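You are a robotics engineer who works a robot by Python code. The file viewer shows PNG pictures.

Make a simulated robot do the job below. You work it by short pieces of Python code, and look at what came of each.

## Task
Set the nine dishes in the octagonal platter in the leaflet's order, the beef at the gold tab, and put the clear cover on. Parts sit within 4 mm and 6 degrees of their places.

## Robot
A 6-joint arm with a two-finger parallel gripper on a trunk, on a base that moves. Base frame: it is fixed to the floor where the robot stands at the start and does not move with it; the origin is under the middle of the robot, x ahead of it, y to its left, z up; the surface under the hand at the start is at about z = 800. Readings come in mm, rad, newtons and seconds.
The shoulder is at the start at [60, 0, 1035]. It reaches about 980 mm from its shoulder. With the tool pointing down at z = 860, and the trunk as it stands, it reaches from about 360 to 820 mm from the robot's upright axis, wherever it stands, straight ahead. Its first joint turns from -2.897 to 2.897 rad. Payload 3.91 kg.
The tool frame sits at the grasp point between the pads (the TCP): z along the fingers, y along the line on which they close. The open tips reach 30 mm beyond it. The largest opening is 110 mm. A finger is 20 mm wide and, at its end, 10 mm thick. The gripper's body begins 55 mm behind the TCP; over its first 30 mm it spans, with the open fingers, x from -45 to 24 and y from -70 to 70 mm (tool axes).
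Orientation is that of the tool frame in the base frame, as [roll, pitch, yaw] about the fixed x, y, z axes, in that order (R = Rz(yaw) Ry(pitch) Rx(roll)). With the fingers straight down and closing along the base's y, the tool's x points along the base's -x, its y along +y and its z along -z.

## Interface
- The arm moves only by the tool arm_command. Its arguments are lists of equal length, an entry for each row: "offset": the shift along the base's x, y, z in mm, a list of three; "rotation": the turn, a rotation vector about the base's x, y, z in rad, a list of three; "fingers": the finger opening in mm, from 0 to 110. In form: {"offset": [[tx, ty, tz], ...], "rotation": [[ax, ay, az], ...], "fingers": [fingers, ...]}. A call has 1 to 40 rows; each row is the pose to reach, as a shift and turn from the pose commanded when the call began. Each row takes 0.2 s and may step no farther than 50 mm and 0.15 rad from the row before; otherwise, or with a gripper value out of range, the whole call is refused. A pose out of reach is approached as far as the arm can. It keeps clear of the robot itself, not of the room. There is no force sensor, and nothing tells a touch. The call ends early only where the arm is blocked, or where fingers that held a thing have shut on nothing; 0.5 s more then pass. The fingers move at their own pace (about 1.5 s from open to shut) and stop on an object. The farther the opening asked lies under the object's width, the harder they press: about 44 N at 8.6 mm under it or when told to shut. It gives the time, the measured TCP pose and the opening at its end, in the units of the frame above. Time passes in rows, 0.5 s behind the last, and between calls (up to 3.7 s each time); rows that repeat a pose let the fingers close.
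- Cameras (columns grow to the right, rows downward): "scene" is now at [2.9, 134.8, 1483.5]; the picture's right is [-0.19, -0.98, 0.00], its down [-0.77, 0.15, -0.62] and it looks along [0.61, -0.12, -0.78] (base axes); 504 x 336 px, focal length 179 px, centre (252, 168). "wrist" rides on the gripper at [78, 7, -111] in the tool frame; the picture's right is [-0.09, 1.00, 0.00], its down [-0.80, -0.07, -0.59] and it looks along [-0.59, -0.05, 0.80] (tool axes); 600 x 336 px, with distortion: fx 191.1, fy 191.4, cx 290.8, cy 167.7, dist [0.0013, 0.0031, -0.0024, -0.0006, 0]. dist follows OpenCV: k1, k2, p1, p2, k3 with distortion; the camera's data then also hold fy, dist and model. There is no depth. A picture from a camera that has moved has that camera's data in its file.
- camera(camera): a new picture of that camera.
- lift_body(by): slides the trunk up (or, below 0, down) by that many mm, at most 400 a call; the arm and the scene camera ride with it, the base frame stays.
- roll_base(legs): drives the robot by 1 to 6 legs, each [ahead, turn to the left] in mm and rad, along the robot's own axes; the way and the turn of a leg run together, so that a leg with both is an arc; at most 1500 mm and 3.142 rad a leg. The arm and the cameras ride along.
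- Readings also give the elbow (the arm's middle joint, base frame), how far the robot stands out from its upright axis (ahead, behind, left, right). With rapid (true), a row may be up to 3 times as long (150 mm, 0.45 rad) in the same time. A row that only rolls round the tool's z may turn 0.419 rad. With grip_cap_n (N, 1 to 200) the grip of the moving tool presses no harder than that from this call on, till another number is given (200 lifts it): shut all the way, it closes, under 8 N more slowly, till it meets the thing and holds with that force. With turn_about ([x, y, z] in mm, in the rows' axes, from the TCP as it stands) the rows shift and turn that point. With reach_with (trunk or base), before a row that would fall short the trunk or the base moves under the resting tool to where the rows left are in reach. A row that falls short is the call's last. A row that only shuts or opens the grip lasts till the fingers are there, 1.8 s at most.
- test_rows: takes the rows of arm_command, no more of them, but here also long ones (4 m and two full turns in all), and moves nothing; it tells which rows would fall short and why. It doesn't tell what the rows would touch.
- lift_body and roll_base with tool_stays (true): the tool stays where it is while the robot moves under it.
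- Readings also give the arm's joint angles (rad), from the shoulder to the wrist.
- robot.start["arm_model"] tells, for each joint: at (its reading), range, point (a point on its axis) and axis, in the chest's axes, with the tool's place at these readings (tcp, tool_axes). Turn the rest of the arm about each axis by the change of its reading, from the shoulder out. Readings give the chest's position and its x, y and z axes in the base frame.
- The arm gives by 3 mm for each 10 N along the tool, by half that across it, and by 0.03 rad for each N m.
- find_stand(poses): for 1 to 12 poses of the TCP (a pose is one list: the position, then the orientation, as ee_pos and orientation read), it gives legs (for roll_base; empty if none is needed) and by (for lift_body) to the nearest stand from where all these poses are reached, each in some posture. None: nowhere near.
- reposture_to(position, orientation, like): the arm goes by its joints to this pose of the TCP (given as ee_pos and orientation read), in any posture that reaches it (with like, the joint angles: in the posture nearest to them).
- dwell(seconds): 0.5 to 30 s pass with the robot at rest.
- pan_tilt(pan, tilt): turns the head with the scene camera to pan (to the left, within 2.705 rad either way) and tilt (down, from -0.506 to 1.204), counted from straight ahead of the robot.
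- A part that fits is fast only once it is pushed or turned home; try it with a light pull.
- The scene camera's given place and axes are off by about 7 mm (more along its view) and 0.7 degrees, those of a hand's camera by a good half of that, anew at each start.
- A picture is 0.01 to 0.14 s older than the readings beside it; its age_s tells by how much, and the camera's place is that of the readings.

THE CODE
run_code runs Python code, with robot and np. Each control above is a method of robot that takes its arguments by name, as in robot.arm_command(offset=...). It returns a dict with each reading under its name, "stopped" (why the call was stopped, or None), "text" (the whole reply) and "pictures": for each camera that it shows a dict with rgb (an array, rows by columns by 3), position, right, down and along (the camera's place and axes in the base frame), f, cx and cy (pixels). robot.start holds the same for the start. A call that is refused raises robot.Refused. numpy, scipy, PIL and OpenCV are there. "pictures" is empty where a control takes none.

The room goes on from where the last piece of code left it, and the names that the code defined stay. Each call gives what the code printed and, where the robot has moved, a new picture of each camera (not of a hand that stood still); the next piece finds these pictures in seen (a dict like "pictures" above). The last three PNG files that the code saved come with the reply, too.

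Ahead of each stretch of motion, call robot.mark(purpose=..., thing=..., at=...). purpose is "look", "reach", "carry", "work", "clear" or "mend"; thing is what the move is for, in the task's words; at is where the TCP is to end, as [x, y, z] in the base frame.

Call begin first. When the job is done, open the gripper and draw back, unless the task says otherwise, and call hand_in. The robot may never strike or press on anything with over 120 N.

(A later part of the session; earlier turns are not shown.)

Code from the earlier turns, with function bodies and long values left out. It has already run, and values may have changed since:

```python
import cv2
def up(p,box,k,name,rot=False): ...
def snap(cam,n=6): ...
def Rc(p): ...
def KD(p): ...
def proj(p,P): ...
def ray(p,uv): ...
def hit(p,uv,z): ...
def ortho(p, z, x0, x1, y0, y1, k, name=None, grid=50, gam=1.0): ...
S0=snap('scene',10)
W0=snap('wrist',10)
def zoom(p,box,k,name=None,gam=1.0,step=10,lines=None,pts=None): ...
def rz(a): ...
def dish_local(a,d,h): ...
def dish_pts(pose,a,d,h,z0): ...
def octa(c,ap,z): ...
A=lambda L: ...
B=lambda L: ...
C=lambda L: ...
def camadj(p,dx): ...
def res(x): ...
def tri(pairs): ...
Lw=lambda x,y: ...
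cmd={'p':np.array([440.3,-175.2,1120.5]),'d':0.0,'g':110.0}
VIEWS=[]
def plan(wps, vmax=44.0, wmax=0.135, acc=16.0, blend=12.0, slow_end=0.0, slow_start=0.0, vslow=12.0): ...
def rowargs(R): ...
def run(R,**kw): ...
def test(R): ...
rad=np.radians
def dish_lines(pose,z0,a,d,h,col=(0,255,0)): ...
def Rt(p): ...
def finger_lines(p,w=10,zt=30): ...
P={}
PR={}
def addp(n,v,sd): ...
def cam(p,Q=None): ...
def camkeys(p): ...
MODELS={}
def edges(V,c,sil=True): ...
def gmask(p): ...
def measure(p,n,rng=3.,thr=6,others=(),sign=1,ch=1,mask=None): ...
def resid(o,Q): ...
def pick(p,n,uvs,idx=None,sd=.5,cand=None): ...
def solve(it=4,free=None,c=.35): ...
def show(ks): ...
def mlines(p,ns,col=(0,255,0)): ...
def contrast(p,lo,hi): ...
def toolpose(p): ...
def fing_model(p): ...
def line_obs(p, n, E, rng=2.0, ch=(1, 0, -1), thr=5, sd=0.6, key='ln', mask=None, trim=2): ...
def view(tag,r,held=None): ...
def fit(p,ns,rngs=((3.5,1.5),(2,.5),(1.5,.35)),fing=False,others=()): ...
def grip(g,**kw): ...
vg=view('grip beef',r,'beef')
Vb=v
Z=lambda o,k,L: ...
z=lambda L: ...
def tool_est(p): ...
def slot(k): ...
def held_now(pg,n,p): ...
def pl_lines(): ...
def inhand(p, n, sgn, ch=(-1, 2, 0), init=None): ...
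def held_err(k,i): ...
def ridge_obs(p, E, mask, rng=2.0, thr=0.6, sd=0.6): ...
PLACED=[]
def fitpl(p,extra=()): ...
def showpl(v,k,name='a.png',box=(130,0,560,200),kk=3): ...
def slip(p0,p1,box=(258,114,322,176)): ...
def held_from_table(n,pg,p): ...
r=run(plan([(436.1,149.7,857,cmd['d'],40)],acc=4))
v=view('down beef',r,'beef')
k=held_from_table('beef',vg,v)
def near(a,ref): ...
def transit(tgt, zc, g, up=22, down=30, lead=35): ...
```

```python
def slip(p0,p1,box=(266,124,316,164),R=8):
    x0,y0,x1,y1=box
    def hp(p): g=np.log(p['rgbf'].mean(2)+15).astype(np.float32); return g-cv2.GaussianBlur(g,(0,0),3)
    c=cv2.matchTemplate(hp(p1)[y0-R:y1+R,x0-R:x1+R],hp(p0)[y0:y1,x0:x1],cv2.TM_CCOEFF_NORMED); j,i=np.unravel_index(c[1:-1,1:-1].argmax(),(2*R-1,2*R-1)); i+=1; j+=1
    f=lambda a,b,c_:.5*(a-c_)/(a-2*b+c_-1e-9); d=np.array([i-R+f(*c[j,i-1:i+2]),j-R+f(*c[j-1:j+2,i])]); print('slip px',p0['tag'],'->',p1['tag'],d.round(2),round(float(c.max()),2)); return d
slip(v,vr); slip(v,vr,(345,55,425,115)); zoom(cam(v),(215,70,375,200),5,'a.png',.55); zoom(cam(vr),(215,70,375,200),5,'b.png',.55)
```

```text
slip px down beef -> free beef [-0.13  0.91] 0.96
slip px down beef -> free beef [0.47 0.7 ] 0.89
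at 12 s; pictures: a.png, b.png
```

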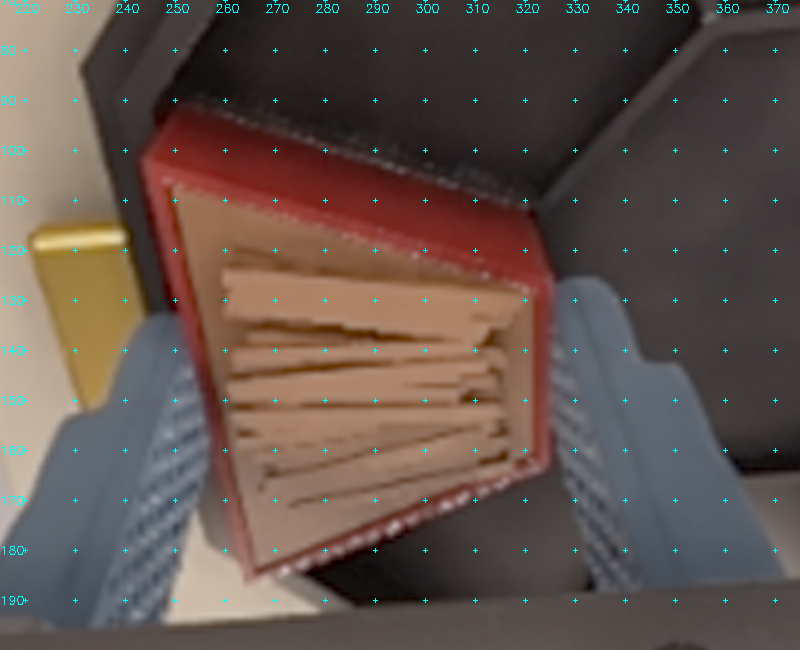

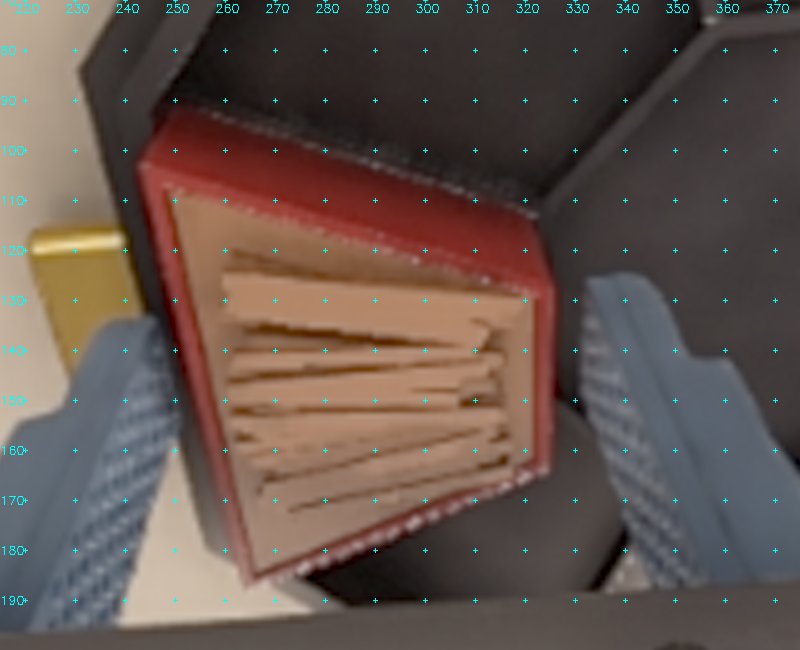

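```python
PLACED.append(0)
y=P['yellow']; print(y)
robot.mark(purpose='reach',thing='yellow dish',at=[y[0],y[1],850])
r=run(plan(transit((y[0],y[1],850.5,near(y[2]-np.pi/2,rad(44))),915,72,up=32,down=40),slow_end=8,vslow=16))
v=view('at yellow',r); fit(v,['yellow','orange','white','purple']); show(['he','zt','dim','yellow','white','purple','pl','v:at yellow'])
R_,t_=tool_est(v); print('dish in tool',(np.r_[P['yellow'][:2],P['zt']]-t_)@R_)
zoom(cam(v),(0,0,600,220),3,'a.png',.8,step=0,lines=mlines(v,['yellow','orange','white','purple','ctr','pink']))
```

```text
[ 639.034 -210.484   -0.821]
rows 20 t 16.6 cmd [ 639.  -210.5  850.5] 43.0 read [638.5, -211.3, 848.1] [3.14, 0.0, -2.392] dyaw -0.0 gap 71.3 stopped None trunk [-460.0, 150.0]
at yellow tool-cmd [-0.82 -0.53 -1.43] [-0.53 -0.82 -2.4 ] [ 0.003 -0.     0.002]
{('yellow',): (50, 0.16), ('orange',): (115, 0.13), ('white',): (38, 0.17)}
he [ 1.167  0.6    1.467 -0.001 -0.002  0.004]  sd [0.234 0.389 0.783 0.001 0.001 0.001]
zt [801.42]  sd [0.922]
dim [78.81 55.58 29.57]  sd [0.208 0.125 0.164]
yellow [ 639.   -210.01   -0.82] -46.99 deg sd [0.384 0.272 0.002]
white [ 504.04 -195.01    2.14] 122.40 deg sd [0.429 0.328 0.009]
purple [633.48 -73.01   3.15] 180.23 deg sd [0.6   0.617 0.019]
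pl [507.85 166.29  -2.9 ] -166.40 deg sd [0.338 0.339 0.001]
v:at yellow [-0.39  0.42  0.38 -0.    0.    0.  ]  sd [0.332 0.303 0.288 0.001 0.001 0.001]
dish in tool [-0.594  0.477 47.611]
at 17 s; pictures: scene, wrist, a.png
```

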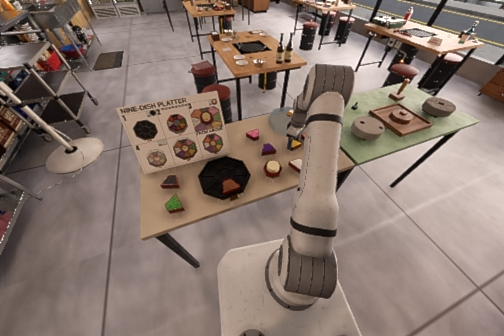

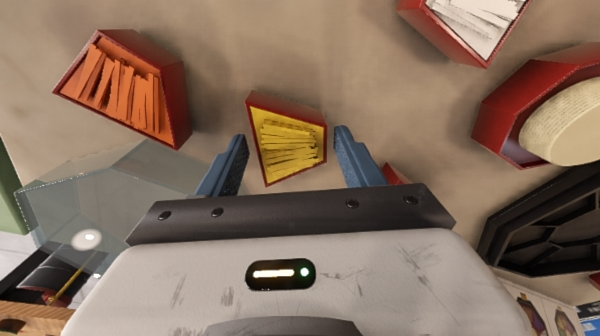

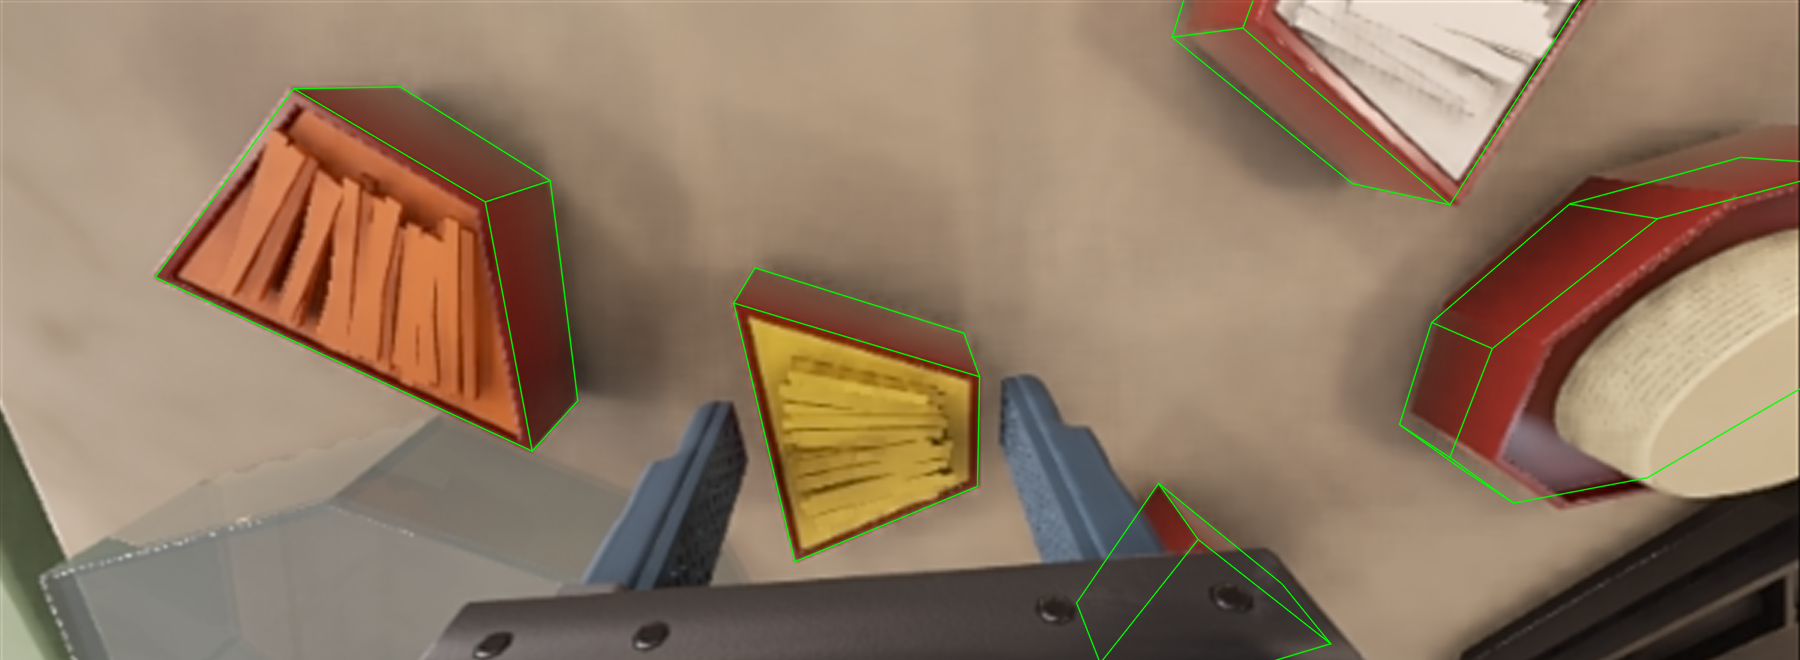

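```python
ST={}
def take(n,i,via=None,zc=935):
    va=VIEWS[-1]
    r=grip(40); assert 52<r['finger_gap']<58
    vg=view('grip '+n,r,n); slip(va,vg)
    R,t=tool_est(va); c=(np.r_[P[n][:2],P['zt']]-t)@R; sgn=np.sign(np.array([np.cos(P[n][2]),np.sin(P[n][2]),0])@R[:,1])
    s_=slot(i); d=s_[2]-sgn*np.pi/2; d=(d+np.pi)%(2*np.pi)-np.pi
    xy=s_[:2]-(rz(d)@[-c[0],0,0])[:2]; zf=P['zt'][0]+8+c[2]
    ST.update(n=n,i=i,va=va,vg=vg); print('target',xy,zf,np.degrees(d))
    robot.mark(purpose='carry',thing=n+' dish',at=[float(xy[0]),float(xy[1]),float(zf)])
    w=transit((*xy,zf+20,d),zc,40,up=42,down=45)
    if via: w=w[:2]+via+w[2:]
    r=run(plan(w,slow_start=6,slow_end=18,vslow=13))
    v=view('lip '+n,r,n); ST['slip']=slip(vg,v); fitpl(v); k=held_from_table(n,va,v); ST['err']=held_err(k,i); show(['zt','pl','v:'+v['tag']]); showpl(v,k,box=(40,0,560,200))
take('yellow',1)
```

```text
rows 1 t 17.9 cmd [ 639.  -210.5  850.5] 43.0 read [638.4, -210.2, 850.0] [3.14, 0.0, -2.392] dyaw -0.0 gap 55.5 stopped None trunk [-460.0, 150.0]
grip yellow tool-cmd [-3.18  1.17 -1.42] [-0.63  0.28 -0.5 ] [0.003 0.003 0.002]
slip px at yellow -> grip yellow [-1.79 -0.3 ] 0.76
target [468.923 103.659] 857.0353065322994 -31.396789864084045
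rows 16 t 21.6 cmd [468.9 103.7 877. ] -31.4 read [468.7, 105.2, 877.7] [-3.138, 0.003, 2.594] dyaw 0.02 gap 55.5 stopped None trunk [-460.0, 150.0]
lip yellow tool-cmd [-1.34  0.23 -1.53] [-0.22  1.54  0.66] [-0.003 -0.003  0.002]
slip px grip yellow -> lip yellow [0.2  0.05] 0.91
{('pl',): (38, 0.12), ('lip',): (34, 0.15), ('rib', 'ridge'): (100, 0.23)}
in tool [-0.71  0.54 47.65]
slot [469.393 103.037] held [468.859 103.985 827.549] shift [ 0.534 -0.947] turn -0.11
zt [801.4]  sd [0.901]
pl [507.79 165.99  -2.9 ] -166.38 deg sd [0.312 0.312 0.001]
v:lip yellow [ 0.64 -0.16  0.29 -0.    0.    0.  ]  sd [0.276 0.28  0.236 0.001 0.001 0.001]
at 22 s; pictures: scene, wrist, a.png
```

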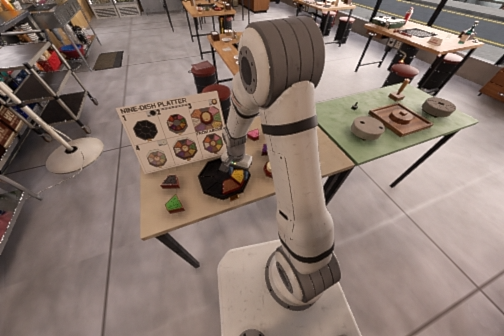

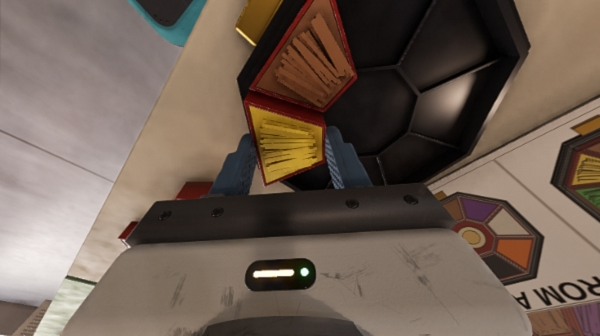

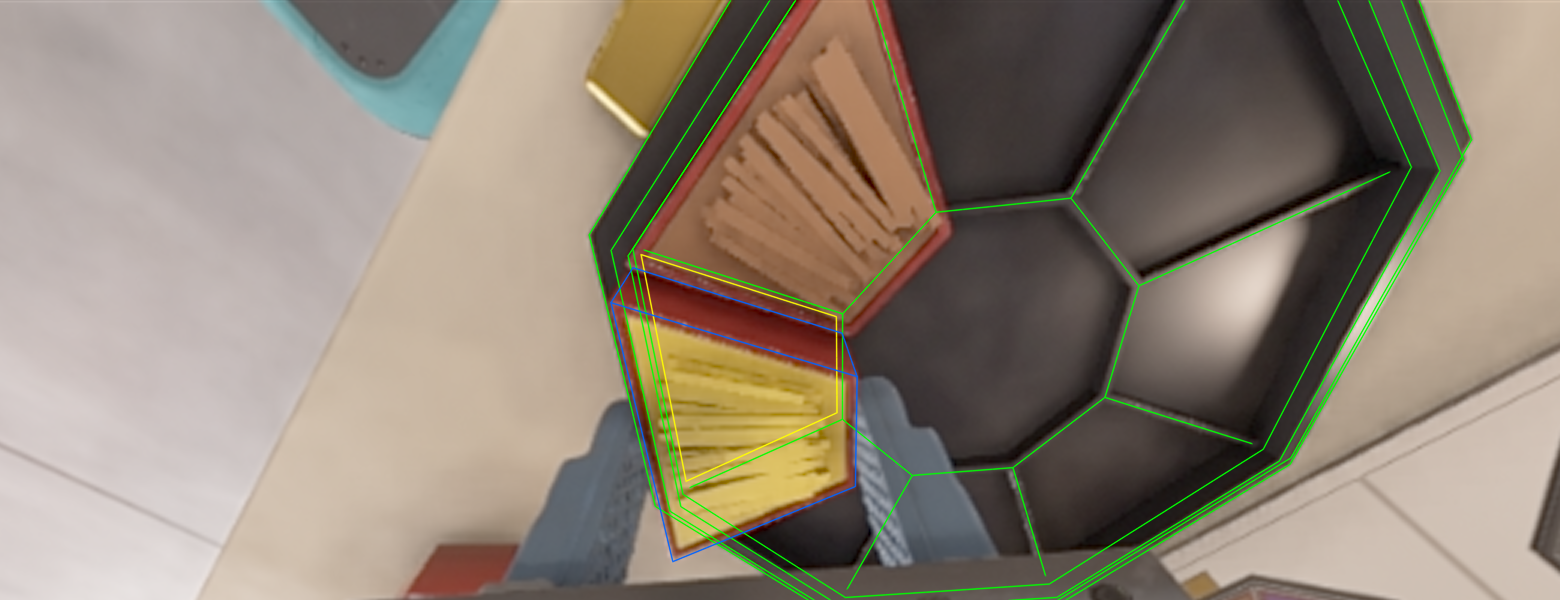

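```python
VSD=np.array([.65,.65,.65,.0017,.0017,.0017])
for k in PR:
    if k.startswith('v:'): PR[k]=(PR[k][0],VSD)
def camkeys(p):
    if 'ee' not in p: return ['sc']
    k='v:'+p['tag']
    if k not in P: addp(k,np.zeros(6),VSD)
    return ['he',k]
def setdown():
    n,i=ST['n'],ST['i']; sh,da,zb=ST['err']; assert np.linalg.norm(sh)<3.5 and np.abs(ST['slip']).max()<1
    p=cmd['p']; xy=p[:2]+sh; z=p[2]-(zb-P['zt'][0]-8)-1.0; d=cmd['d']+(da if abs(da)>.004 else 0)
    r=run(plan([(*xy,p[2]-3,d,40),(*xy,z,d,40)],acc=5,blend=1))
    v=view('down '+n,r,n); sl=slip(ST['vg'],v); fitpl(v); k=held_from_table(n,ST['va'],v); sh,da,zb=held_err(k,i); show(['zt','pl','v:'+v['tag']]); showpl(v,k,'b.png',box=(40,0,600,200))
    print('bottom over table',zb-P['zt'][0])
    assert zb-P['zt'][0]<9.6 and np.abs(sl).max()<1 and np.linalg.norm(sh)<2
    robot.mark(purpose='clear',thing=n+' dish',at=[float(xy[0]),float(xy[1]),float(z+32)])
    r=grip(68); vr=view('free '+n,r,n); slip(v,vr); PLACED.append(i)
def reach(n,dref,z=850.5,see=(),zc=920,via=None):
    y=P[n]; robot.mark(purpose='reach',thing=n+' dish',at=[float(y[0]),float(y[1]),850])
    w=transit((y[0],y[1],z,near(y[2]-np.pi/2,rad(dref))),zc,74,up=32,down=max(8,890.5-z))
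    if via: w=w[:2]+via+w[2:]
    r=run(plan(w,slow_end=8,vslow=16))
    look_dish(n,r,('at ' if z<860 else 'pre ')+n,see)
def look_dish(n,r,tag,see=()):
    v=view(tag,r); fit(v,[n]+list(see),rngs=((5,2.),(3.5,1.5),(2,.5),(1.5,.35)),others=[n]+list(see)); show(['he','zt','dim',n,*see,'v:'+tag])
    R_,t_=tool_est(v); print('dish in tool',(np.r_[P[n][:2],P['zt']]-t_)@R_,np.degrees(near(P[n][2]-np.pi/2,cmd['d'])-cmd['d']))
    zoom(cam(v),(0,0,600,220),3,'a.png',.8,step=0,lines=mlines(v,[n,*see]))
setdown()
reach('green',24,z=885,see=['black'])
```

```text
rows 4 t 22.7 cmd [469.5 102.7 857.9] -31.4 read [468.9, 102.5, 858.7] [-3.138, 0.001, 2.594] dyaw 0.02 gap 55.5 stopped None trunk [-460.0, 150.0]
down yellow tool-cmd [-0.49 -0.   -0.38] [-0.56 -0.21  0.81] [-0.001 -0.003  0.003]
slip px grip yellow -> down yellow [0.17 0.05] 0.91
{('pl',): (38, 0.06), ('lip',): (51, 0.11), ('rib', 'ridge'): (114, 0.23)}
in tool [-0.55  0.65 47.19]
slot [469.462 103.031] held [469.231 102.598 809.692] shift [0.231 0.434] turn -0.15
zt [801.94]  sd [1.04]
pl [507.87 165.98  -2.9 ] -166.39 deg sd [0.416 0.418 0.001]
v:down yellow [ 0.11 -0.7   0.27 -0.   -0.   -0.  ]  sd [0.371 0.372 0.317 0.001 0.001 0.001]
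bottom over table 7.747452047389288
rows 1 t 23.6 cmd [469.5 102.7 857.9] -31.4 read [469.0, 102.5, 858.4] [-3.138, 0.001, 2.594] dyaw 0.02 gap 68.3 stopped None trunk [-460.0, 150.0]
free yellow tool-cmd [-0.33  0.05 -0.73] [-0.46 -0.21  0.51] [-0.001 -0.002  0.003]
slip px down yellow -> free yellow [0.1  0.07] 0.95
rows 12 t 26.5 cmd [392.8 382.2 885. ] 24.8 read [392.4, 381.3, 884.2] [-3.138, -0.001, -2.711] dyaw -0.13 gap 74.4 stopped None trunk [-460.0, 150.0]
pre green tool-cmd [-0.39  1.07 -1.35] [-0.42 -0.86 -0.8 ] [-0.002 -0.001 -0.001]
{('green',): (68, 0.07), ('black',): (12, 0.05)}
he [ 1.282  0.608  1.122 -0.002 -0.002  0.005]  sd [0.291 0.457 0.863 0.001 0.001 0.001]
zt [801.92]  sd [0.995]
dim [78.76 55.57 29.59]  sd [0.203 0.12  0.164]
green [392.76 382.38  -1.13] -64.88 deg sd [0.549 0.604 0.004]
black [517.64 400.26   2.98] 170.46 deg sd [0.643 0.733 0.013]
v:pre green [-0.14 -0.    0.    0.   -0.    0.  ]  sd [0.532 0.493 0.497 0.002 0.002 0.002]
dish in tool [ 0.054 -0.559 81.721] 0.32074109453095434
at 27 s; pictures: scene, wrist, b.png, a.png
```

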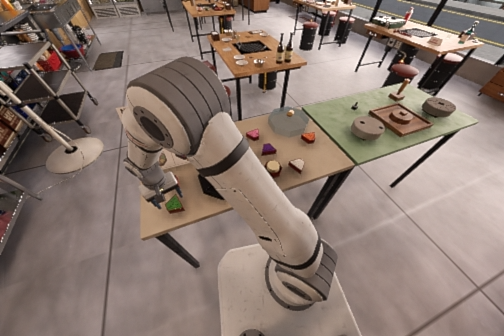

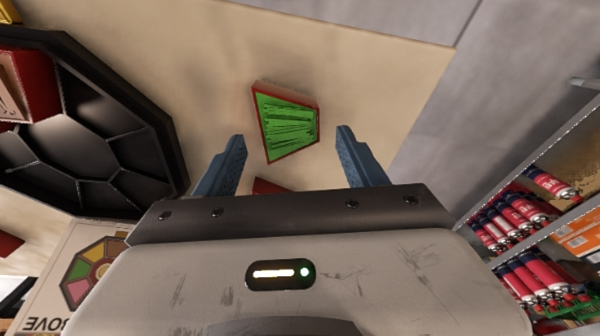

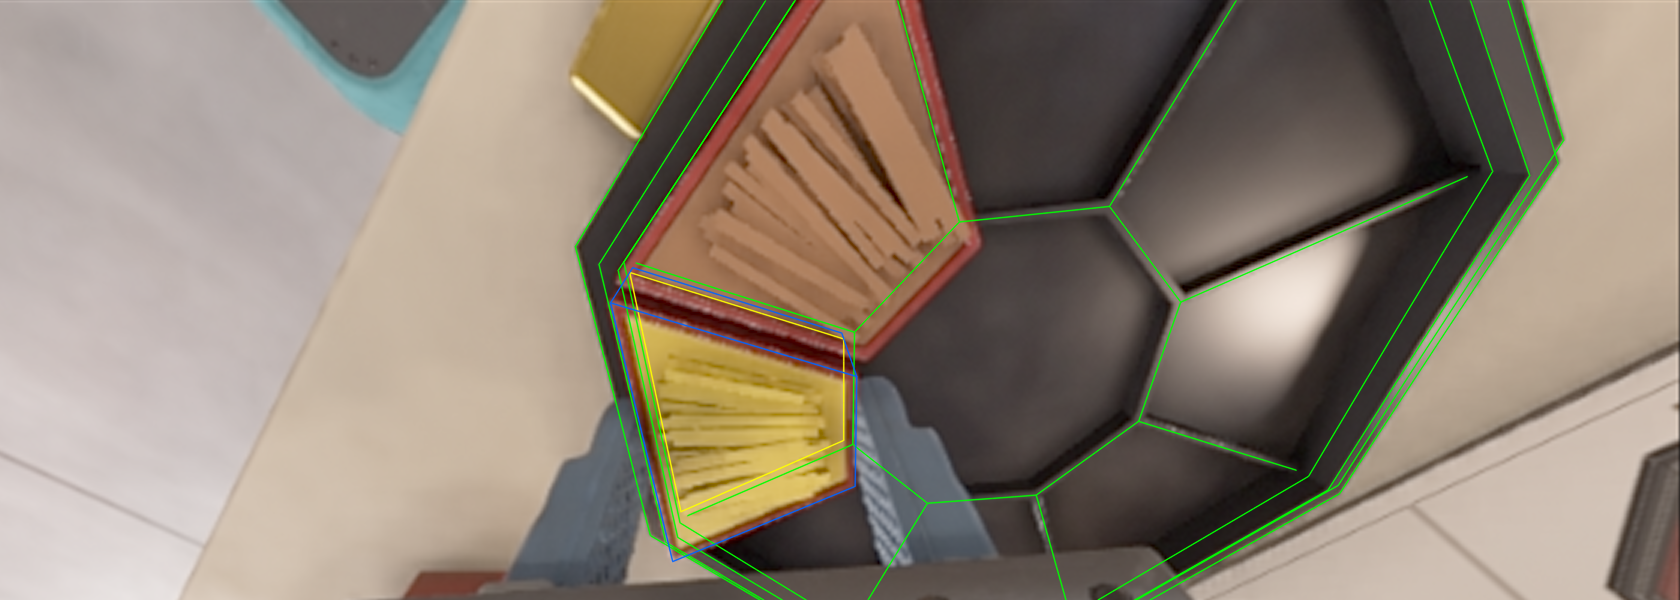

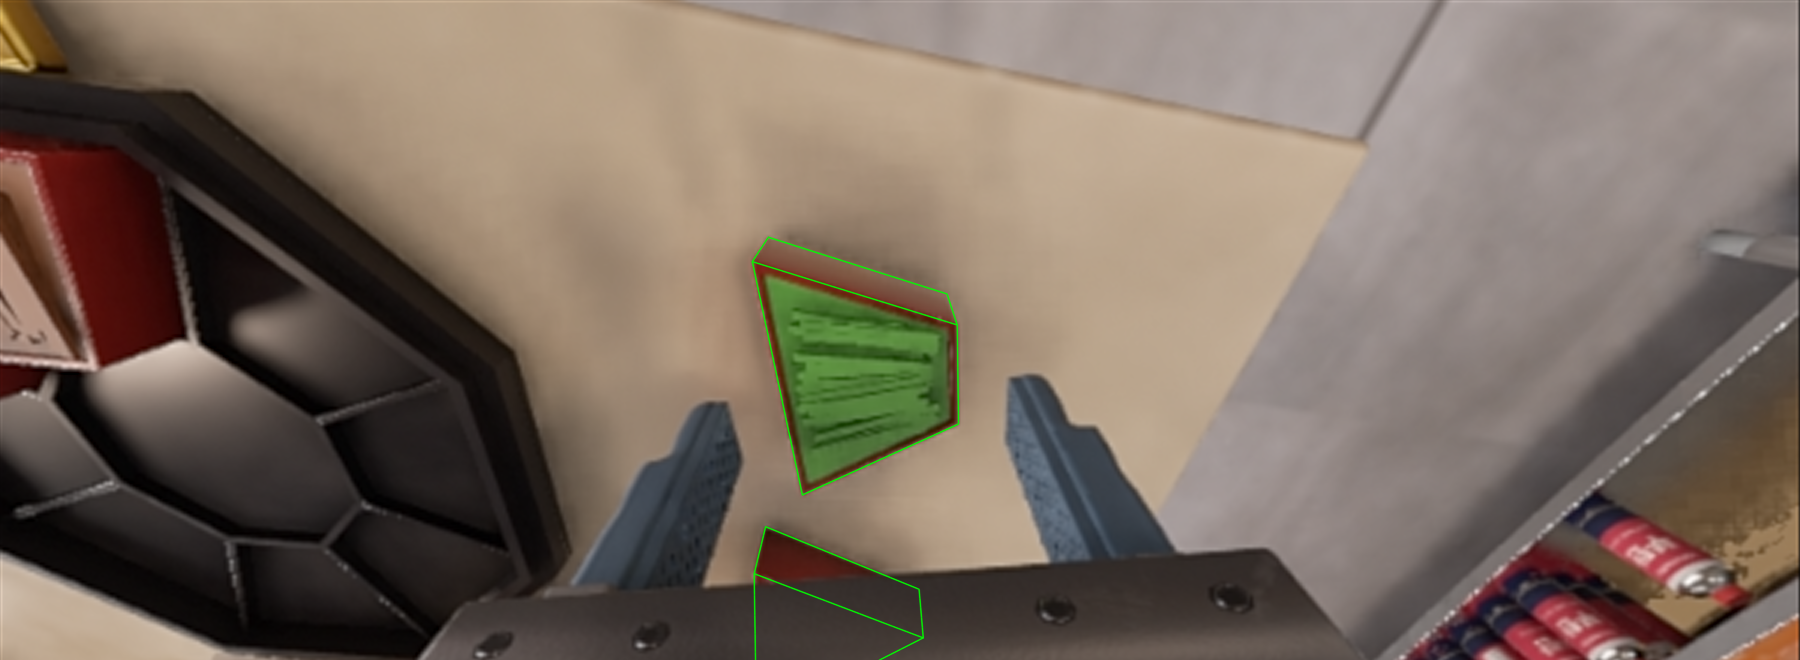

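```python
def descend(n,see=()):
    y=P[n]; r=run(plan([(y[0],y[1],850.8,near(y[2]-np.pi/2,cmd['d']),68)],acc=10)); look_dish(n,r,'at '+n,see)
descend('green')
take('green',2)
```

```text
rows 4 t 27.7 cmd [392.8 382.4 850.8] 25.1 read [393.8, 382.3, 851.4] [-3.138, -0.001, -2.702] dyaw 0.06 gap 68.3 stopped None trunk [-460.0, 150.0]
at green tool-cmd [ 0.47  1.79 -1.99] [ 1.04 -0.08  0.6 ] [-0.001 -0.002  0.003]
{('green',): (53, 0.1)}
he [ 1.306  0.674  0.898 -0.002 -0.002  0.005]  sd [0.284 0.457 0.849 0.001 0.001 0.001]
zt [801.92]  sd [0.983]
dim [78.71 55.57 29.59]  sd [0.196 0.118 0.162]
green [392.91 382.86  -1.13] -64.84 deg sd [0.491 0.5   0.003]
v:at green [-0.4   0.29 -1.   -0.   -0.    0.  ]  sd [0.451 0.426 0.471 0.002 0.002 0.002]
dish in tool [ 0.515 -0.556 47.873] 0.03435239395966558
rows 1 t 28.9 cmd [392.8 382.4 850.8] 25.1 read [393.7, 382.1, 851.6] [-3.138, -0.001, -2.702] dyaw 0.06 gap 55.3 stopped None trunk [-460.0, 150.0]
grip green tool-cmd [ 0.42  1.68 -1.72] [ 0.94 -0.28  0.8 ] [-0.001 -0.001  0.004]
slip px at green -> grip green [1.06 0.13] 0.92
target [525.67   94.634] 857.7935094569928 13.605082956853934
rows 13 t 32.0 cmd [525.7  94.6 877.8] 13.6 read [526.6, 94.5, 877.4] [3.137, 0.0, -2.907] dyaw -0.16 gap 55.3 stopped None trunk [-460.0, 150.0]
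lip green tool-cmd [ 0.52  0.64 -1.39] [ 0.93 -0.13 -0.39] [ 0.006  0.001 -0.   ]
slip px grip green -> lip green [ 0.14 -0.  ] 0.94
{('pl',): (57, 0.06), ('lip',): (40, 0.06), ('rib', 'ridge'): (69, 0.27)}
in tool [ 0.52 -0.56 47.87]
slot [525.197  94.511] held [525.605  95.227 828.062] shift [-0.408 -0.716] turn 0.06
zt [801.94]  sd [0.975]
pl [507.84 166.18  -2.9 ] -166.39 deg sd [0.342 0.309 0.001]
v:lip green [-0.03 -0.26  0.35  0.   -0.    0.  ]  sd [0.384 0.381 0.322 0.001 0.001 0.001]
at 32 s; pictures: scene, wrist, a.png
```

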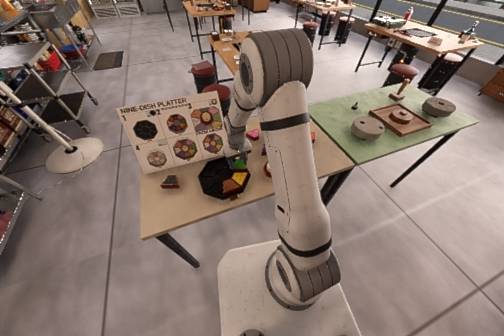

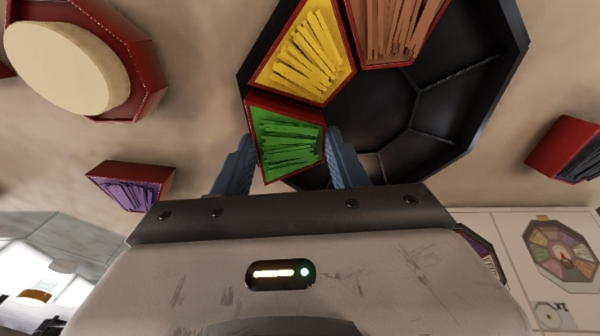

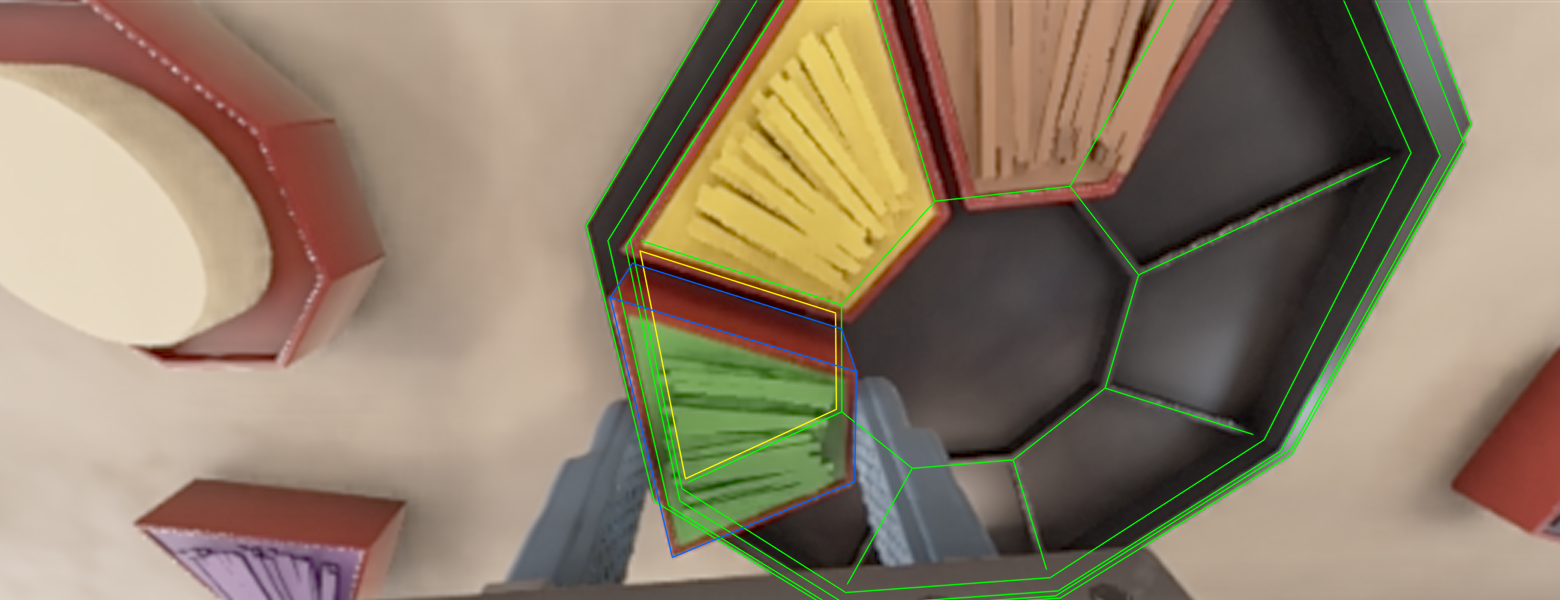

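```python
Vlg=VIEWS[-1]
setdown()
for rng in(3,1.5):
    for n in('purple','black'): measure(Vlg,n,rng)
    solve(2)
reach('pink',106,z=885,see=['purple'])
```

```text
rows 4 t 33.0 cmd [525.3  93.9 858.7] 13.6 read [526.6, 94.8, 858.9] [3.139, 0.0, -2.907] dyaw -0.16 gap 55.3 stopped None trunk [-460.0, 150.0]
down green tool-cmd [0.58 0.86 0.05] [1.34 0.88 0.23] [ 0.002 -0.001 -0.001]
slip px grip green -> down green [ 0.16 -0.  ] 0.94
{('pl',): (68, 0.09), ('lip',): (62, 0.07), ('rib', 'ridge'): (76, 0.26)}
in tool [ 0.52 -0.53 47.88]
slot [525.283  94.526] held [525.     94.791 810.326] shift [ 0.283 -0.264] turn 0.11
zt [801.96]  sd [0.967]
pl [507.91 166.19  -2.9 ] -166.38 deg sd [0.329 0.295 0.001]
v:down green [ 0.17 -0.5   0.2   0.   -0.    0.  ]  sd [0.358 0.343 0.305 0.001 0.001 0.001]
bottom over table 8.36549095487021
rows 1 t 33.8 cmd [525.3  93.9 858.7] 13.6 read [526.7, 94.8, 858.6] [3.139, 0.0, -2.907] dyaw -0.16 gap 68.4 stopped None trunk [-460.0, 150.0]
free green tool-cmd [ 0.73  0.87 -0.17] [ 1.44  0.88 -0.07] [ 0.003 -0.001 -0.   ]
slip px down green -> free green [ 0.06 -0.01] 0.98
rows 16 t 37.6 cmd [752.6 -27.7 885. ] 105.1 read [752.7, -27.5, 884.7] [3.138, 0.0, -1.306] dyaw 0.05 gap 74.3 stopped None trunk [-460.0, 150.0]
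pre pink tool-cmd [ 1.1   0.16 -0.84] [ 0.14  0.23 -0.3 ] [0.    0.004 0.002]
{('pink',): (66, 0.06), ('purple',): (91, 0.09)}
he [ 1.454  0.654  1.102 -0.002 -0.003  0.005]  sd [0.246 0.449 0.762 0.001 0.001 0.001]
zt [801.41]  sd [0.879]
dim [79.01 55.64 29.48]  sd [0.156 0.099 0.127]
pink [752.35 -25.3    0.29] 16.50 deg sd [0.444 0.486 0.005]
purple [633.96 -73.     3.14] 179.96 deg sd [0.387 0.372 0.003]
v:pre pink [ 0.26  0.34  0.03 -0.    0.    0.  ]  sd [0.502 0.453 0.406 0.002 0.001 0.002]
dish in tool [-2.001  0.055 82.98 ] 1.372774766340967
at 38 s; pictures: scene, wrist, b.png, a.png
```

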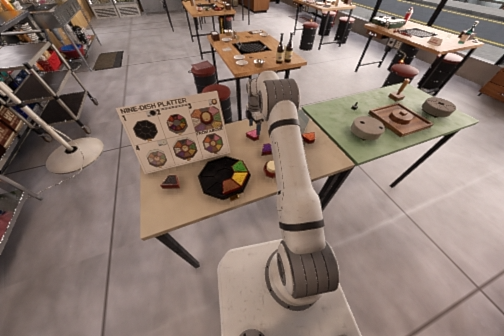

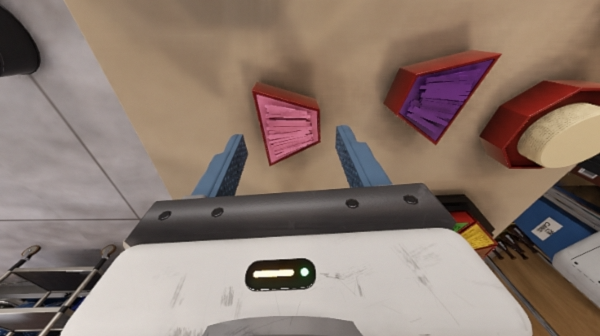

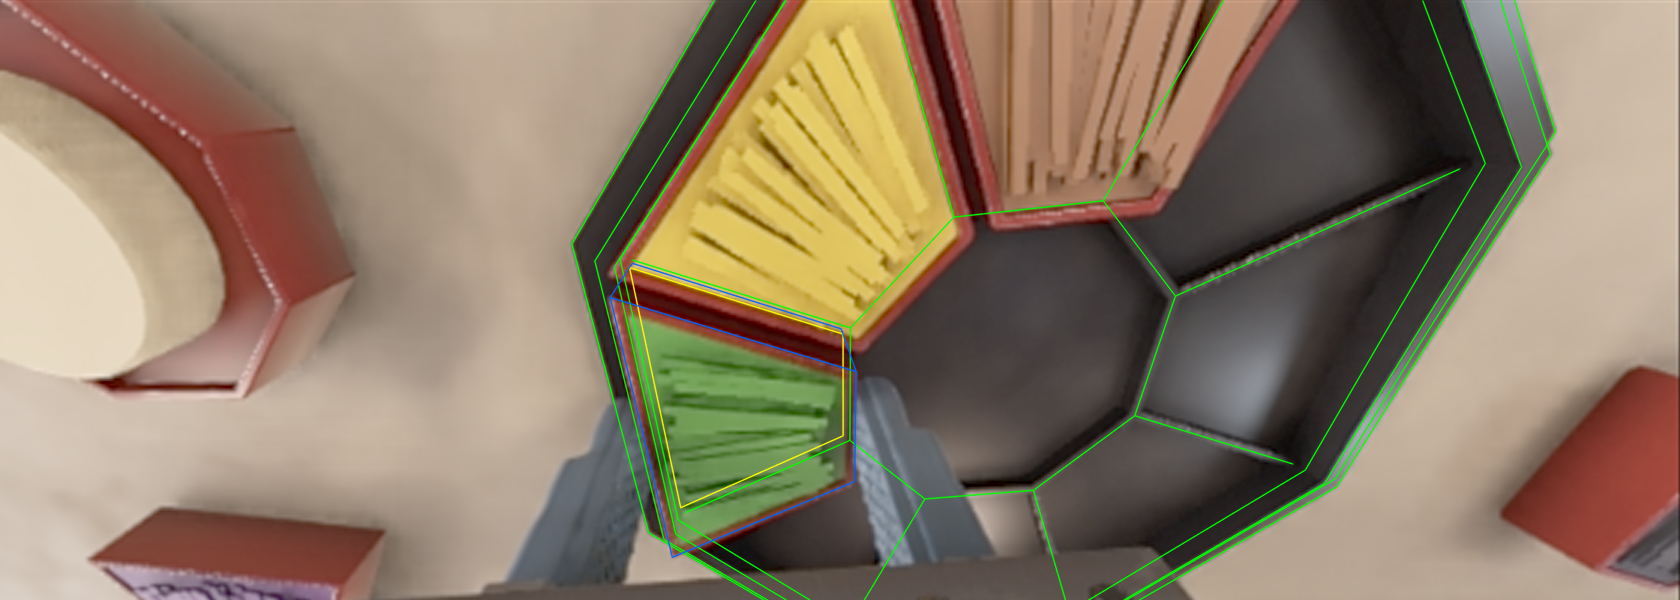

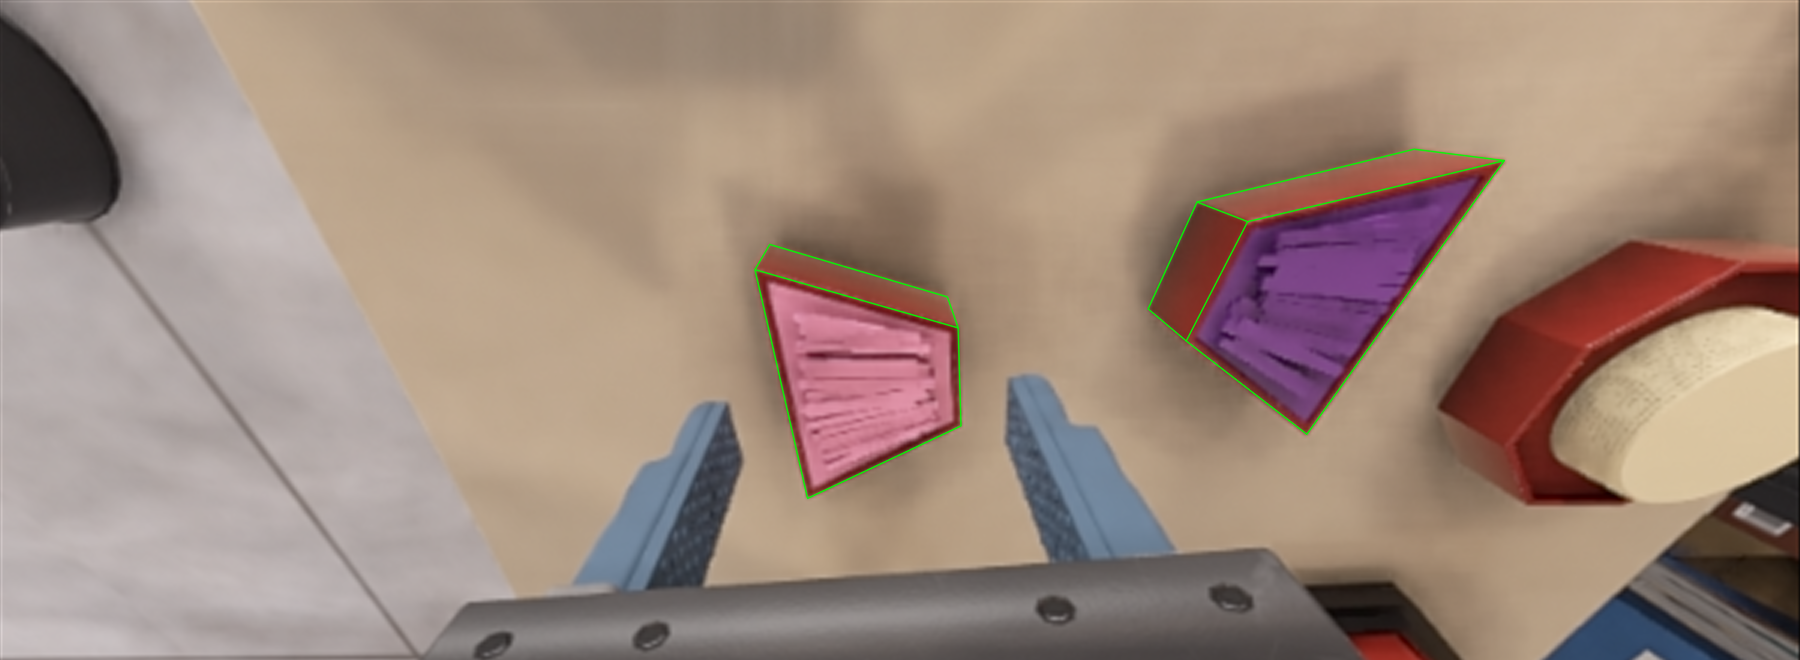

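```python
Vpp=VIEWS[-1]
descend('pink',['purple'])
take('pink',3)
```

```text
rows 4 t 38.9 cmd [752.4 -25.3 850.8] 106.5 read [752.2, -24.9, 850.8] [3.137, 0.0, -1.288] dyaw -0.29 gap 68.1 stopped None trunk [-460.0, 150.0]
at pink tool-cmd [-0.68  0.21 -3.79] [-0.15  0.4   0.  ] [ 0.001  0.005 -0.002]
{('pink',): (49, 0.06), ('purple',): (117, 0.11)}
he [ 1.433  0.726  0.956 -0.003 -0.003  0.006]  sd [0.238 0.447 0.743 0.001 0.001 0.001]
zt [801.58]  sd [0.853]
dim [79.09 55.6  29.33]  sd [0.137 0.096 0.114]
pink [752.02 -25.37   0.29] 16.56 deg sd [0.366 0.409 0.003]
purple [633.75 -73.06   3.14] 180.02 deg sd [0.333 0.335 0.003]
v:at pink [-0.57  0.69 -0.93 -0.   -0.    0.  ]  sd [0.421 0.391 0.334 0.001 0.001 0.001]
dish in tool [ 0.519  0.154 46.645] 0.0642275036209291
rows 1 t 40.0 cmd [752.4 -25.3 850.8] 106.5 read [752.1, -25.6, 848.7] [3.138, -0.001, -1.28] dyaw 0.16 gap 55.4 stopped None trunk [-460.0, 150.0]
grip pink tool-cmd [-0.25  0.56 -1.71] [-0.25 -0.3  -2.1 ] [-0.001  0.005  0.006]
slip px at pink -> grip pink [-0.58 -0.24] 0.89
target [571.347 128.086] 856.2264202375507 58.58194555507285
rows 12 t 42.9 cmd [571.3 128.1 876.2] 58.6 read [570.8, 128.8, 875.7] [-3.138, -0.001, -2.122] dyaw -0.16 gap 55.4 stopped None trunk [-460.0, 150.0]
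lip pink tool-cmd [-0.41  0.45 -0.87] [-0.55  0.71 -0.53] [-0.001 -0.002 -0.   ]
slip px grip pink -> lip pink [-0.13  0.13] 0.88
{('pl',): (40, 0.04), ('lip',): (32, 0.06), ('rib', 'ridge'): (34, 0.13)}
in tool [ 0.49  0.16 46.67]
slot [571.099 127.611] held [570.718 128.393 828.637] shift [ 0.382 -0.782] turn -0.0
zt [801.56]  sd [0.848]
pl [508.17 166.06  -2.9 ] -166.42 deg sd [0.262 0.242 0.001]
v:lip pink [ 0.17  0.09  0.15 -0.    0.   -0.  ]  sd [0.392 0.378 0.301 0.001 0.001 0.001]
at 43 s; pictures: scene, wrist, a.png
```

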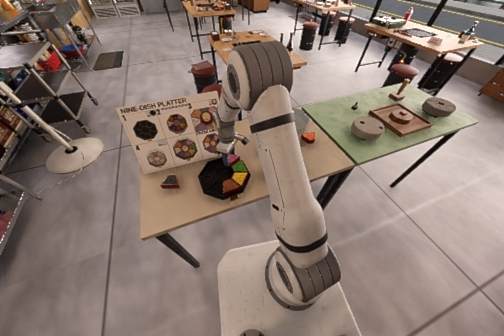

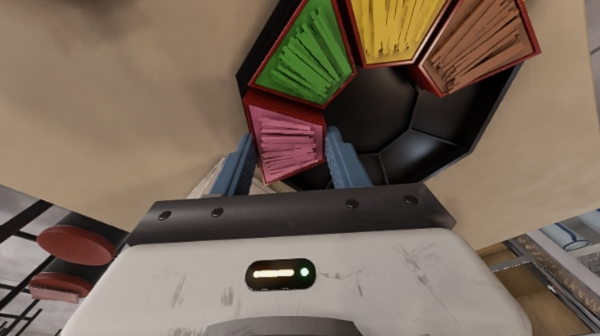

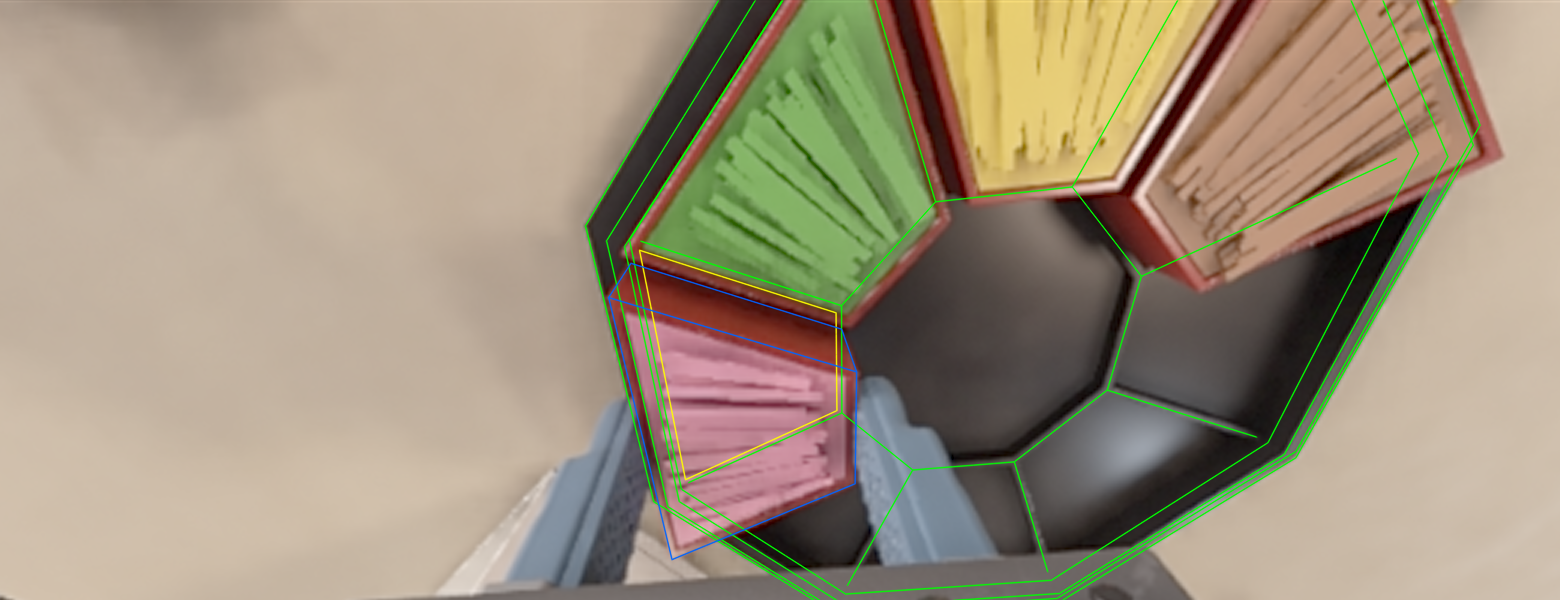

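```python
R_,t_=tool_est(W0); q=cam(W0)
for uv in [(127,243),(457,228),(78,330),(530,330),(100,275),(495,270),(155,201),(424,183)]:
    d=ray(q,uv)[0]@R_; o=(q['position']-t_)@R_; print(uv,(o+d*(24-o[0])/d[0]).round(0))
LP=np.array([tri([(cam(W0),Lw(*a_)),(cam(S0),C([b_])[0])])[0] for a_,b_ in [((1027,838),(718,403)),((297,522),(467,260)),((822,443),(668,217)),((478,268),(556,143)),((360,165),(518,102)),((1345,962),(843,470)),((668,1048),(550,518))]])
Lc=LP.mean(0); Ln=np.linalg.svd(LP-Lc)[2][2]; Ln*=-np.sign(Ln[0]); print(Lc,Ln,(LP-Lc)@Ln)
HB=np.array([[a,b,-55] for a in(-45,24) for b in(-70,70)]+[[a,b,-85] for a in(-50,30) for b in(-85,85)]+[[105,b,-90] for b in(-25,40)])
def clear(x,y,z,d): return ((HB@(rz(d)@np.diag([-1,1,-1])).T+[x,y,z]-Lc)@Ln).min()
print('clearance',clear(518,400,850,rad(80.5)),clear(580,183,856,rad(-76.4)),clear(546,229,856,rad(-31.4)))
setdown()
reach('black',81)
```

```text
(127, 243) [ 24. -51. -78.]
(457, 228) [ 24.  53. -79.]
(78, 330) [  24.  -47. -100.]
(530, 330) [  24.   50. -102.]
(100, 275) [ 24. -52. -88.]
(495, 270) [ 24.  53. -91.]
(155, 201) [ 24. -53. -58.]
(424, 183) [ 24.  54. -59.]
[713.662 250.474 931.698] [-0.853 -0.152  0.499] [ 2.086  1.634  1.622  1.531 -4.115 -1.73  -1.028]
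clearance 60.66255548215126 51.0174647847359 66.56849043539107
rows 4 t 43.9 cmd [571.7 127.3 856.1] 58.6 read [572.1, 126.8, 858.2] [3.141, 0.0, -2.12] dyaw -0.05 gap 55.4 stopped None trunk [-460.0, 150.0]
down pink tool-cmd [0.15 1.08 0.41] [ 0.37 -0.5   2.05] [-0.    -0.002 -0.001]
slip px grip pink -> down pink [-0.14  0.15] 0.86
{('pl',): (42, 0.06), ('lip',): (57, 0.07), ('rib', 'ridge'): (37, 0.02)}
in tool [ 0.55  0.19 46.59]
slot [571.104 127.685] held [571.303 127.43  810.275] shift [-0.199  0.255] turn -0.01
zt [801.63]  sd [0.844]
pl [508.18 166.14  -2.9 ] -166.43 deg sd [0.248 0.232 0.001]
v:down pink [-0.08 -0.26 -0.59  0.    0.   -0.  ]  sd [0.367 0.354 0.29  0.001 0.001 0.001]
bottom over table 8.642207035917977
rows 1 t 44.7 cmd [571.7 127.3 856.1] 58.6 read [572.1, 127.6, 856.1] [3.139, 0.0, -2.12] dyaw -0.05 gap 68.4 stopped None trunk [-460.0, 150.0]
free pink tool-cmd [-0.85  0.78 -1.37] [ 0.37  0.3  -0.05] [ 0.002 -0.002  0.001]
slip px down pink -> free pink [0.18 1.14] 0.89
rows 11 t 47.3 cmd [517.9 400.7 850.5] 80.7 read [517.5, 400.2, 849.6] [-3.139, -0.001, -1.737] dyaw -0.21 gap 74.1 stopped None trunk [-460.0, 150.0]
at black tool-cmd [-1.57  0.77 -1.36] [-0.35 -0.54 -0.9 ] [ 0.001  0.002 -0.   ]
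{('black',): (71, 0.11)}
he [ 1.294  0.645  0.896 -0.003 -0.003  0.005]  sd [0.217 0.445 0.713 0.001 0.001 0.001]
zt [801.61]  sd [0.842]
dim [79.08 55.61 29.34]  sd [0.134 0.092 0.113]
black [517.42 400.69   2.98] 170.77 deg sd [0.352 0.428 0.003]
v:at black [-1.01 -0.24  0.35  0.   -0.   -0.  ]  sd [0.398 0.392 0.417 0.002 0.002 0.002]
dish in tool [ 0.55  -0.172 47.099] 0.08186914893487335
at 47 s; pictures: scene, wrist, b.png, a.png
```

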